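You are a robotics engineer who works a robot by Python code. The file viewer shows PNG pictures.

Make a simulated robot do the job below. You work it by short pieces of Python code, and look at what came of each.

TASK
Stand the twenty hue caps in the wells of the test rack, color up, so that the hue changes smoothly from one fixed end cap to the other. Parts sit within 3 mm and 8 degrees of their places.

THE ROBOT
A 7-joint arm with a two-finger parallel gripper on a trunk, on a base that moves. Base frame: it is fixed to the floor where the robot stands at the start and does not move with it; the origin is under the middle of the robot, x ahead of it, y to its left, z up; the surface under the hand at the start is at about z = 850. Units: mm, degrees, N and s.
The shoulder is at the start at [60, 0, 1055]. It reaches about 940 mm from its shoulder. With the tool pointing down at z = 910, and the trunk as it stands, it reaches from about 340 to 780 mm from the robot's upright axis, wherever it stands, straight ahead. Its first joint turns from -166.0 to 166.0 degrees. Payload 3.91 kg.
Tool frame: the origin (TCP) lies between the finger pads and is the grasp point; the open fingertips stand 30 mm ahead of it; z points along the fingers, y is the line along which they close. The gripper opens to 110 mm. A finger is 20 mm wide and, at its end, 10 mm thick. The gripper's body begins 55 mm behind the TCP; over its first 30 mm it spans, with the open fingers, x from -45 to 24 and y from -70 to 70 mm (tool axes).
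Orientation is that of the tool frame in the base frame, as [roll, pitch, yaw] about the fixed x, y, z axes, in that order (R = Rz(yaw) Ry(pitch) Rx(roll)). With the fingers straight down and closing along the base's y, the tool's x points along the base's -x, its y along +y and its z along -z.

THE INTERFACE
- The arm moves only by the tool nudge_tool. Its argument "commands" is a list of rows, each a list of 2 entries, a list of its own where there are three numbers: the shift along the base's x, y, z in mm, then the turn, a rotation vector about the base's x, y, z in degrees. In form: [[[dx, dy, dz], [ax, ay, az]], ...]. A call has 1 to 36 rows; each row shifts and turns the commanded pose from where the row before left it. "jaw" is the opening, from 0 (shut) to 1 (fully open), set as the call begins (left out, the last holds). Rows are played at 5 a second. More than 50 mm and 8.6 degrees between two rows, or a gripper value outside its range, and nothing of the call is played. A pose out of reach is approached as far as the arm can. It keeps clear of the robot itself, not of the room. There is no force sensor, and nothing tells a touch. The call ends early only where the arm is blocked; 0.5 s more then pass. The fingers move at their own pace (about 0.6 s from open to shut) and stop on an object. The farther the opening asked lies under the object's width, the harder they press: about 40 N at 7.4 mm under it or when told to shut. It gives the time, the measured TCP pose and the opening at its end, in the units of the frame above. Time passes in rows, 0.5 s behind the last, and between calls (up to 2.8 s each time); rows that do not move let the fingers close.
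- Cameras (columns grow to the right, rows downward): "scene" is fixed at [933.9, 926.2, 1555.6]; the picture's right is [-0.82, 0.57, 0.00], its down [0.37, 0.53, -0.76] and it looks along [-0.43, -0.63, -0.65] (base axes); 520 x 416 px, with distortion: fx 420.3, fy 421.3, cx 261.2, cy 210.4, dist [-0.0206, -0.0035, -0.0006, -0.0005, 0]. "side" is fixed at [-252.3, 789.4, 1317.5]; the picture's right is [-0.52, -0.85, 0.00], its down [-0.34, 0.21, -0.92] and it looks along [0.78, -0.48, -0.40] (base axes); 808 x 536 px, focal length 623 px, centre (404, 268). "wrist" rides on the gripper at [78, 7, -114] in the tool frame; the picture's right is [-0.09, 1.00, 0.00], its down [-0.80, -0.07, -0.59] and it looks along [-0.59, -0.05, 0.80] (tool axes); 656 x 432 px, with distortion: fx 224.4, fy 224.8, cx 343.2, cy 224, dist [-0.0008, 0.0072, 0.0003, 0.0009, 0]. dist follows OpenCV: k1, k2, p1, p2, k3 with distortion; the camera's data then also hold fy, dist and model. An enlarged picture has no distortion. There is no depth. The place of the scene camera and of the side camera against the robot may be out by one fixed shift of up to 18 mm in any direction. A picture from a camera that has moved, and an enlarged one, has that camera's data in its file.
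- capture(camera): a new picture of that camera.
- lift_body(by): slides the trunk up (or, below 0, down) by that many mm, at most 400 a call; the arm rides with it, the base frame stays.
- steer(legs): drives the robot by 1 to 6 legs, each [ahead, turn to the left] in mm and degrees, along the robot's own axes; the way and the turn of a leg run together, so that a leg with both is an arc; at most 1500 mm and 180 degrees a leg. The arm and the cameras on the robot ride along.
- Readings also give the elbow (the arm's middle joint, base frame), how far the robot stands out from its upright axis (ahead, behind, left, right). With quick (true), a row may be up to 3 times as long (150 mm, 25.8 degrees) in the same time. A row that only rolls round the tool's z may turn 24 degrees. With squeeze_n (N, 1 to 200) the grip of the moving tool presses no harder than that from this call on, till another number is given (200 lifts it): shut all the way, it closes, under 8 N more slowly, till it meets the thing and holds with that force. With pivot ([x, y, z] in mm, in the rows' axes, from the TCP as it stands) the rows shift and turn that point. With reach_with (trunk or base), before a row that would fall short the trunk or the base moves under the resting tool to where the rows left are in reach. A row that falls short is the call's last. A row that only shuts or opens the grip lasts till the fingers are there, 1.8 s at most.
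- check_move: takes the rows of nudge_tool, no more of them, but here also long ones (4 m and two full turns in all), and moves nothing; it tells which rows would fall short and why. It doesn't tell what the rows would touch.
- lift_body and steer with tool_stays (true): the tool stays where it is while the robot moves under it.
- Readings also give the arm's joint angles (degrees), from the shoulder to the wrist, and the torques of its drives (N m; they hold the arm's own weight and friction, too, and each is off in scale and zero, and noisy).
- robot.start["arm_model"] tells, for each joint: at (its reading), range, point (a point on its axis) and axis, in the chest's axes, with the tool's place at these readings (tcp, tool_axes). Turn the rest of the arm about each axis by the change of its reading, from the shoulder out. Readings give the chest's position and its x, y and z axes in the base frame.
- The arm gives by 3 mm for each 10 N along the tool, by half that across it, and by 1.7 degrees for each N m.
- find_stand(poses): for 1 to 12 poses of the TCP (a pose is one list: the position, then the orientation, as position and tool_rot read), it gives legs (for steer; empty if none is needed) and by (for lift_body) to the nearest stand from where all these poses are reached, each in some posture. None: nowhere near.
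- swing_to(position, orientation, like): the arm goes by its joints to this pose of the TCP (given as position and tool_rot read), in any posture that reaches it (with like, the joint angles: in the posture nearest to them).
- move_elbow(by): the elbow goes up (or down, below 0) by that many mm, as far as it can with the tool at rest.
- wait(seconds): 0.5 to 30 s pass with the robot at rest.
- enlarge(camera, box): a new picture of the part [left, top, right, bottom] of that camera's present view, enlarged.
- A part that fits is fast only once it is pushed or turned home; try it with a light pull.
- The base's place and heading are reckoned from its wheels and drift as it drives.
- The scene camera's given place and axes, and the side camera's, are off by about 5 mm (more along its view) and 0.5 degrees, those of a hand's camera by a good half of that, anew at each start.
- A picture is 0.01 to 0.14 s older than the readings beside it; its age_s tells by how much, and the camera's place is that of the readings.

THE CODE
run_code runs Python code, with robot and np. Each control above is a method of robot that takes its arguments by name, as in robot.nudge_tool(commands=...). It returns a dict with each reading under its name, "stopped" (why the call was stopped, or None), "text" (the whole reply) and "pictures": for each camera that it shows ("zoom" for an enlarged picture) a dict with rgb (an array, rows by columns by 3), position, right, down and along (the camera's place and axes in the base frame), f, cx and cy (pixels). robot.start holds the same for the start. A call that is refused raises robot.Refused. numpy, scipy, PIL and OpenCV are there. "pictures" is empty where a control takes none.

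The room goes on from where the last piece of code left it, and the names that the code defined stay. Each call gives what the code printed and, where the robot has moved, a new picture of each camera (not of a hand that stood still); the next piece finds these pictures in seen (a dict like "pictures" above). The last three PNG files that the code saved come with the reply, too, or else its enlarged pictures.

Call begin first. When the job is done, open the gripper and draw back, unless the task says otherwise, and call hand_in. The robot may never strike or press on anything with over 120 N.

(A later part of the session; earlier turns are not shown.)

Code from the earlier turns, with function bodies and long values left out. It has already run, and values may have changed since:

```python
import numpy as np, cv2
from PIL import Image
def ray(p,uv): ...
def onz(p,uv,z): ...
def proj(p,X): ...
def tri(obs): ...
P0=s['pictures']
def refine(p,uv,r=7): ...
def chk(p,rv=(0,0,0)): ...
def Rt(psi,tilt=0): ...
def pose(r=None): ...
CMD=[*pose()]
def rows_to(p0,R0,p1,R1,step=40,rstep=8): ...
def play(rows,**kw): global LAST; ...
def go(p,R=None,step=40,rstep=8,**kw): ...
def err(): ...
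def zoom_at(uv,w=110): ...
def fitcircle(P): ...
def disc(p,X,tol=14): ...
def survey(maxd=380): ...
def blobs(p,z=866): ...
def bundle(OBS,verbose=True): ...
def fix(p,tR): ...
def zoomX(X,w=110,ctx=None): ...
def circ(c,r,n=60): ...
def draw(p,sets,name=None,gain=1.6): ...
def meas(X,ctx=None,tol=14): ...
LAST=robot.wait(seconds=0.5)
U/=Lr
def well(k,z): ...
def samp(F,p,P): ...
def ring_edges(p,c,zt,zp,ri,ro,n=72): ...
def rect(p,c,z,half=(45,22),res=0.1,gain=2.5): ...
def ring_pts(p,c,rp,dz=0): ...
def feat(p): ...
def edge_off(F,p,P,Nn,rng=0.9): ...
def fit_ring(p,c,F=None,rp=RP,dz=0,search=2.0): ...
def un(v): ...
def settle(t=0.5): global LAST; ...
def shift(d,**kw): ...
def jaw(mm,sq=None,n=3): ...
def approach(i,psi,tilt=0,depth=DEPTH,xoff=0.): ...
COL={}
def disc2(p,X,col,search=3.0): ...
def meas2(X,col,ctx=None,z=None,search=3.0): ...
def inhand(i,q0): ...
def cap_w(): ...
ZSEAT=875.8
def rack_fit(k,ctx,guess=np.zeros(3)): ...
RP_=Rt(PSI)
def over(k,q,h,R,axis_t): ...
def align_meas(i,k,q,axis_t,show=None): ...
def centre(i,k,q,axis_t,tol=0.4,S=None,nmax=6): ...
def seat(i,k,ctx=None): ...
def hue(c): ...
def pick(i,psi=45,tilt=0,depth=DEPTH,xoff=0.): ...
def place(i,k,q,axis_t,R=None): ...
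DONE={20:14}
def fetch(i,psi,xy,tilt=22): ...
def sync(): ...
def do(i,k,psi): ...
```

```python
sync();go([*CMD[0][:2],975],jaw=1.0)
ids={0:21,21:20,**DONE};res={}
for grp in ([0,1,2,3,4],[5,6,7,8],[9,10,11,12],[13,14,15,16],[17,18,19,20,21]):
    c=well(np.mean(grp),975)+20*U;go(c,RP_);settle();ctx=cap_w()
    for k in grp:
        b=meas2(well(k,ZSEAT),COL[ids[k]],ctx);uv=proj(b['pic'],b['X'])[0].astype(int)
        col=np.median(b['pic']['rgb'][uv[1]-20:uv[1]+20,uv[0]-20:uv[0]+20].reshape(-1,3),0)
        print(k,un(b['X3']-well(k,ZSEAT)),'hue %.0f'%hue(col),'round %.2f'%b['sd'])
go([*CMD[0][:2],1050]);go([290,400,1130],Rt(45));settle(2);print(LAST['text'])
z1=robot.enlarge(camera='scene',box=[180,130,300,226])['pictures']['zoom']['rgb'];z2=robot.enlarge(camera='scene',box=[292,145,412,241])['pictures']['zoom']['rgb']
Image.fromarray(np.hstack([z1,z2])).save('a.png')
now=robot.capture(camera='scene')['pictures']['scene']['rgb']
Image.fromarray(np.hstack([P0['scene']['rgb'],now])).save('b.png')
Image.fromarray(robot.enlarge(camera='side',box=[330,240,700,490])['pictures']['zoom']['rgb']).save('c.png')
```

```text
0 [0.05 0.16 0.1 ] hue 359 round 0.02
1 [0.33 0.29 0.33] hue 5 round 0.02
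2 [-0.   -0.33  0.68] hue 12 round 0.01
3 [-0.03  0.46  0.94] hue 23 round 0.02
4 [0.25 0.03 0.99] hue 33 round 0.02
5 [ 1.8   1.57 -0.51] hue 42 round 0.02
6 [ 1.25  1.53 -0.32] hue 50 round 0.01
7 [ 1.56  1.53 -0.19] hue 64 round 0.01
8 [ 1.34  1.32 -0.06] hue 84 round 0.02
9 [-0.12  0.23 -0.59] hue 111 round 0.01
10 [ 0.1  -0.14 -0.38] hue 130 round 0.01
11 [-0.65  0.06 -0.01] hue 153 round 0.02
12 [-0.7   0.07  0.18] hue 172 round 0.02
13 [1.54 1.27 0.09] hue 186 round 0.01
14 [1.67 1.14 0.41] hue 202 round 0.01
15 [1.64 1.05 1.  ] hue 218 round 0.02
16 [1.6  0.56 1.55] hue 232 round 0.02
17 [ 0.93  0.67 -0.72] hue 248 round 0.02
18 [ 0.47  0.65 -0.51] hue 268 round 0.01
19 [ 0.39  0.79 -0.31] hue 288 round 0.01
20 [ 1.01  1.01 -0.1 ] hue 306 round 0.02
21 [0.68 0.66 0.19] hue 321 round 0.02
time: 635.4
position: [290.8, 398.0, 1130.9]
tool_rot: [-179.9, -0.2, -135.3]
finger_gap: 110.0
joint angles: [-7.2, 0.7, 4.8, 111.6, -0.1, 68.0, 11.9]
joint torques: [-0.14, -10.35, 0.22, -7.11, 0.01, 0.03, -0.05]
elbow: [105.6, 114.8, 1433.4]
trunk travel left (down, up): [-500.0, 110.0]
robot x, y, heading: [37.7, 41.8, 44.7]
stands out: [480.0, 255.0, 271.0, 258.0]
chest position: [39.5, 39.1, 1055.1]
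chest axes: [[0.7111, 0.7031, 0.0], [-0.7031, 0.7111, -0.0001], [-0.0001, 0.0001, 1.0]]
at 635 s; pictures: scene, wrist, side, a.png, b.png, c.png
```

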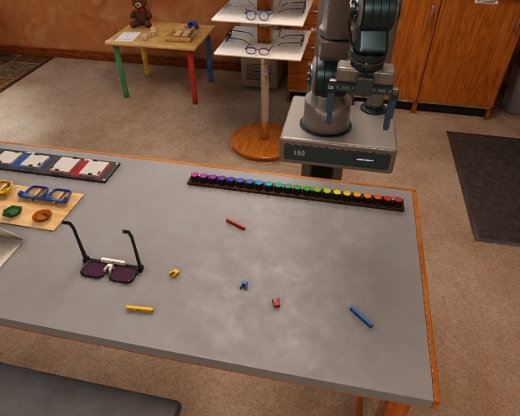

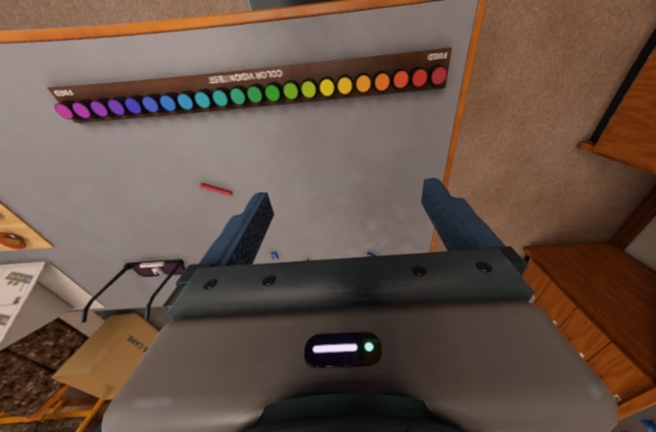

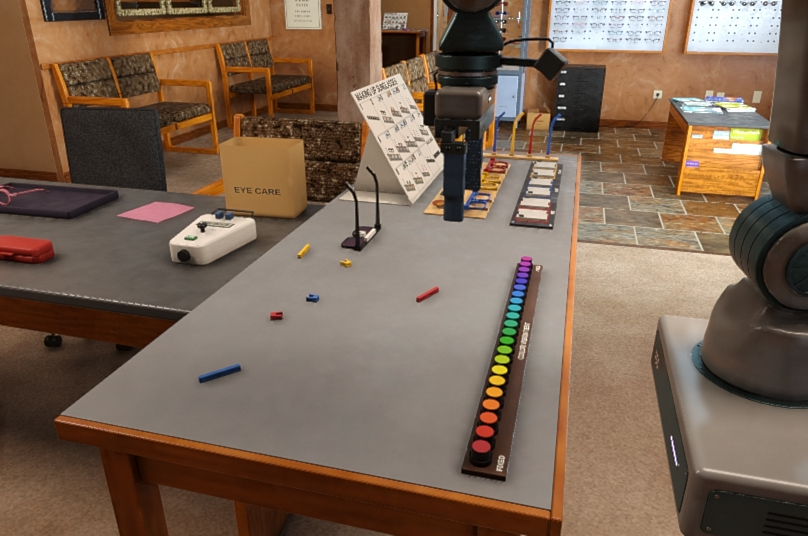

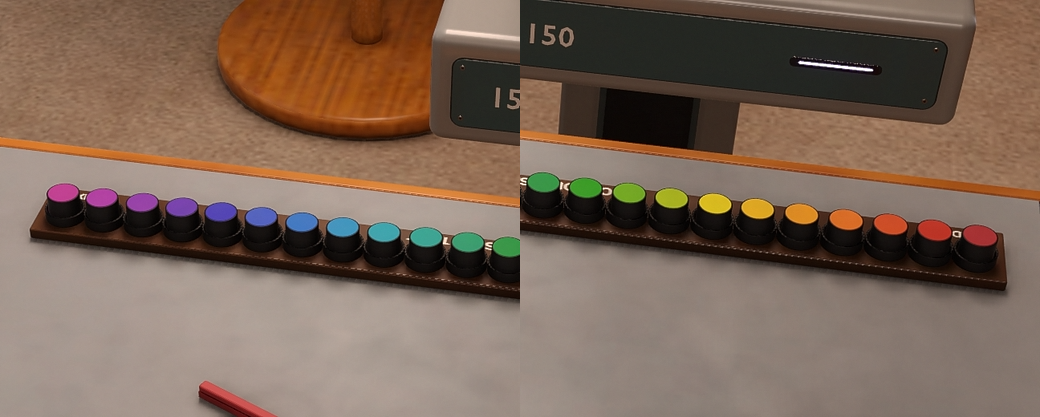

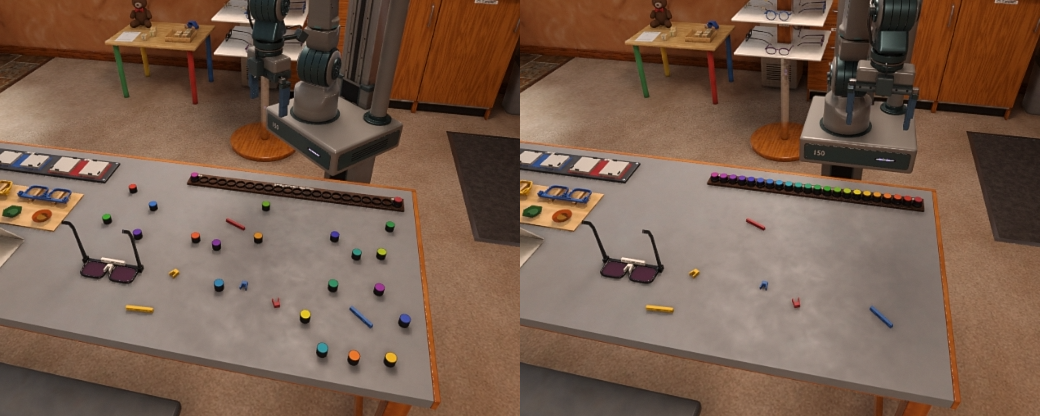

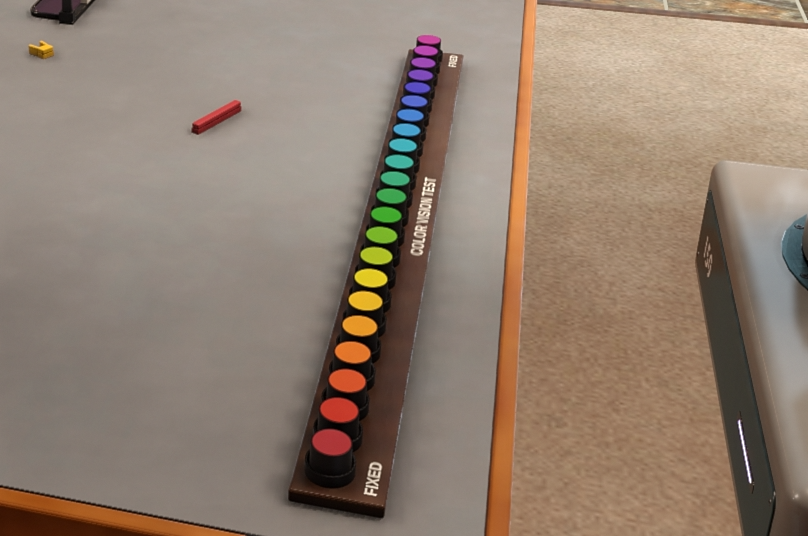

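Request:
hand_in()

```text
Handed in.
```

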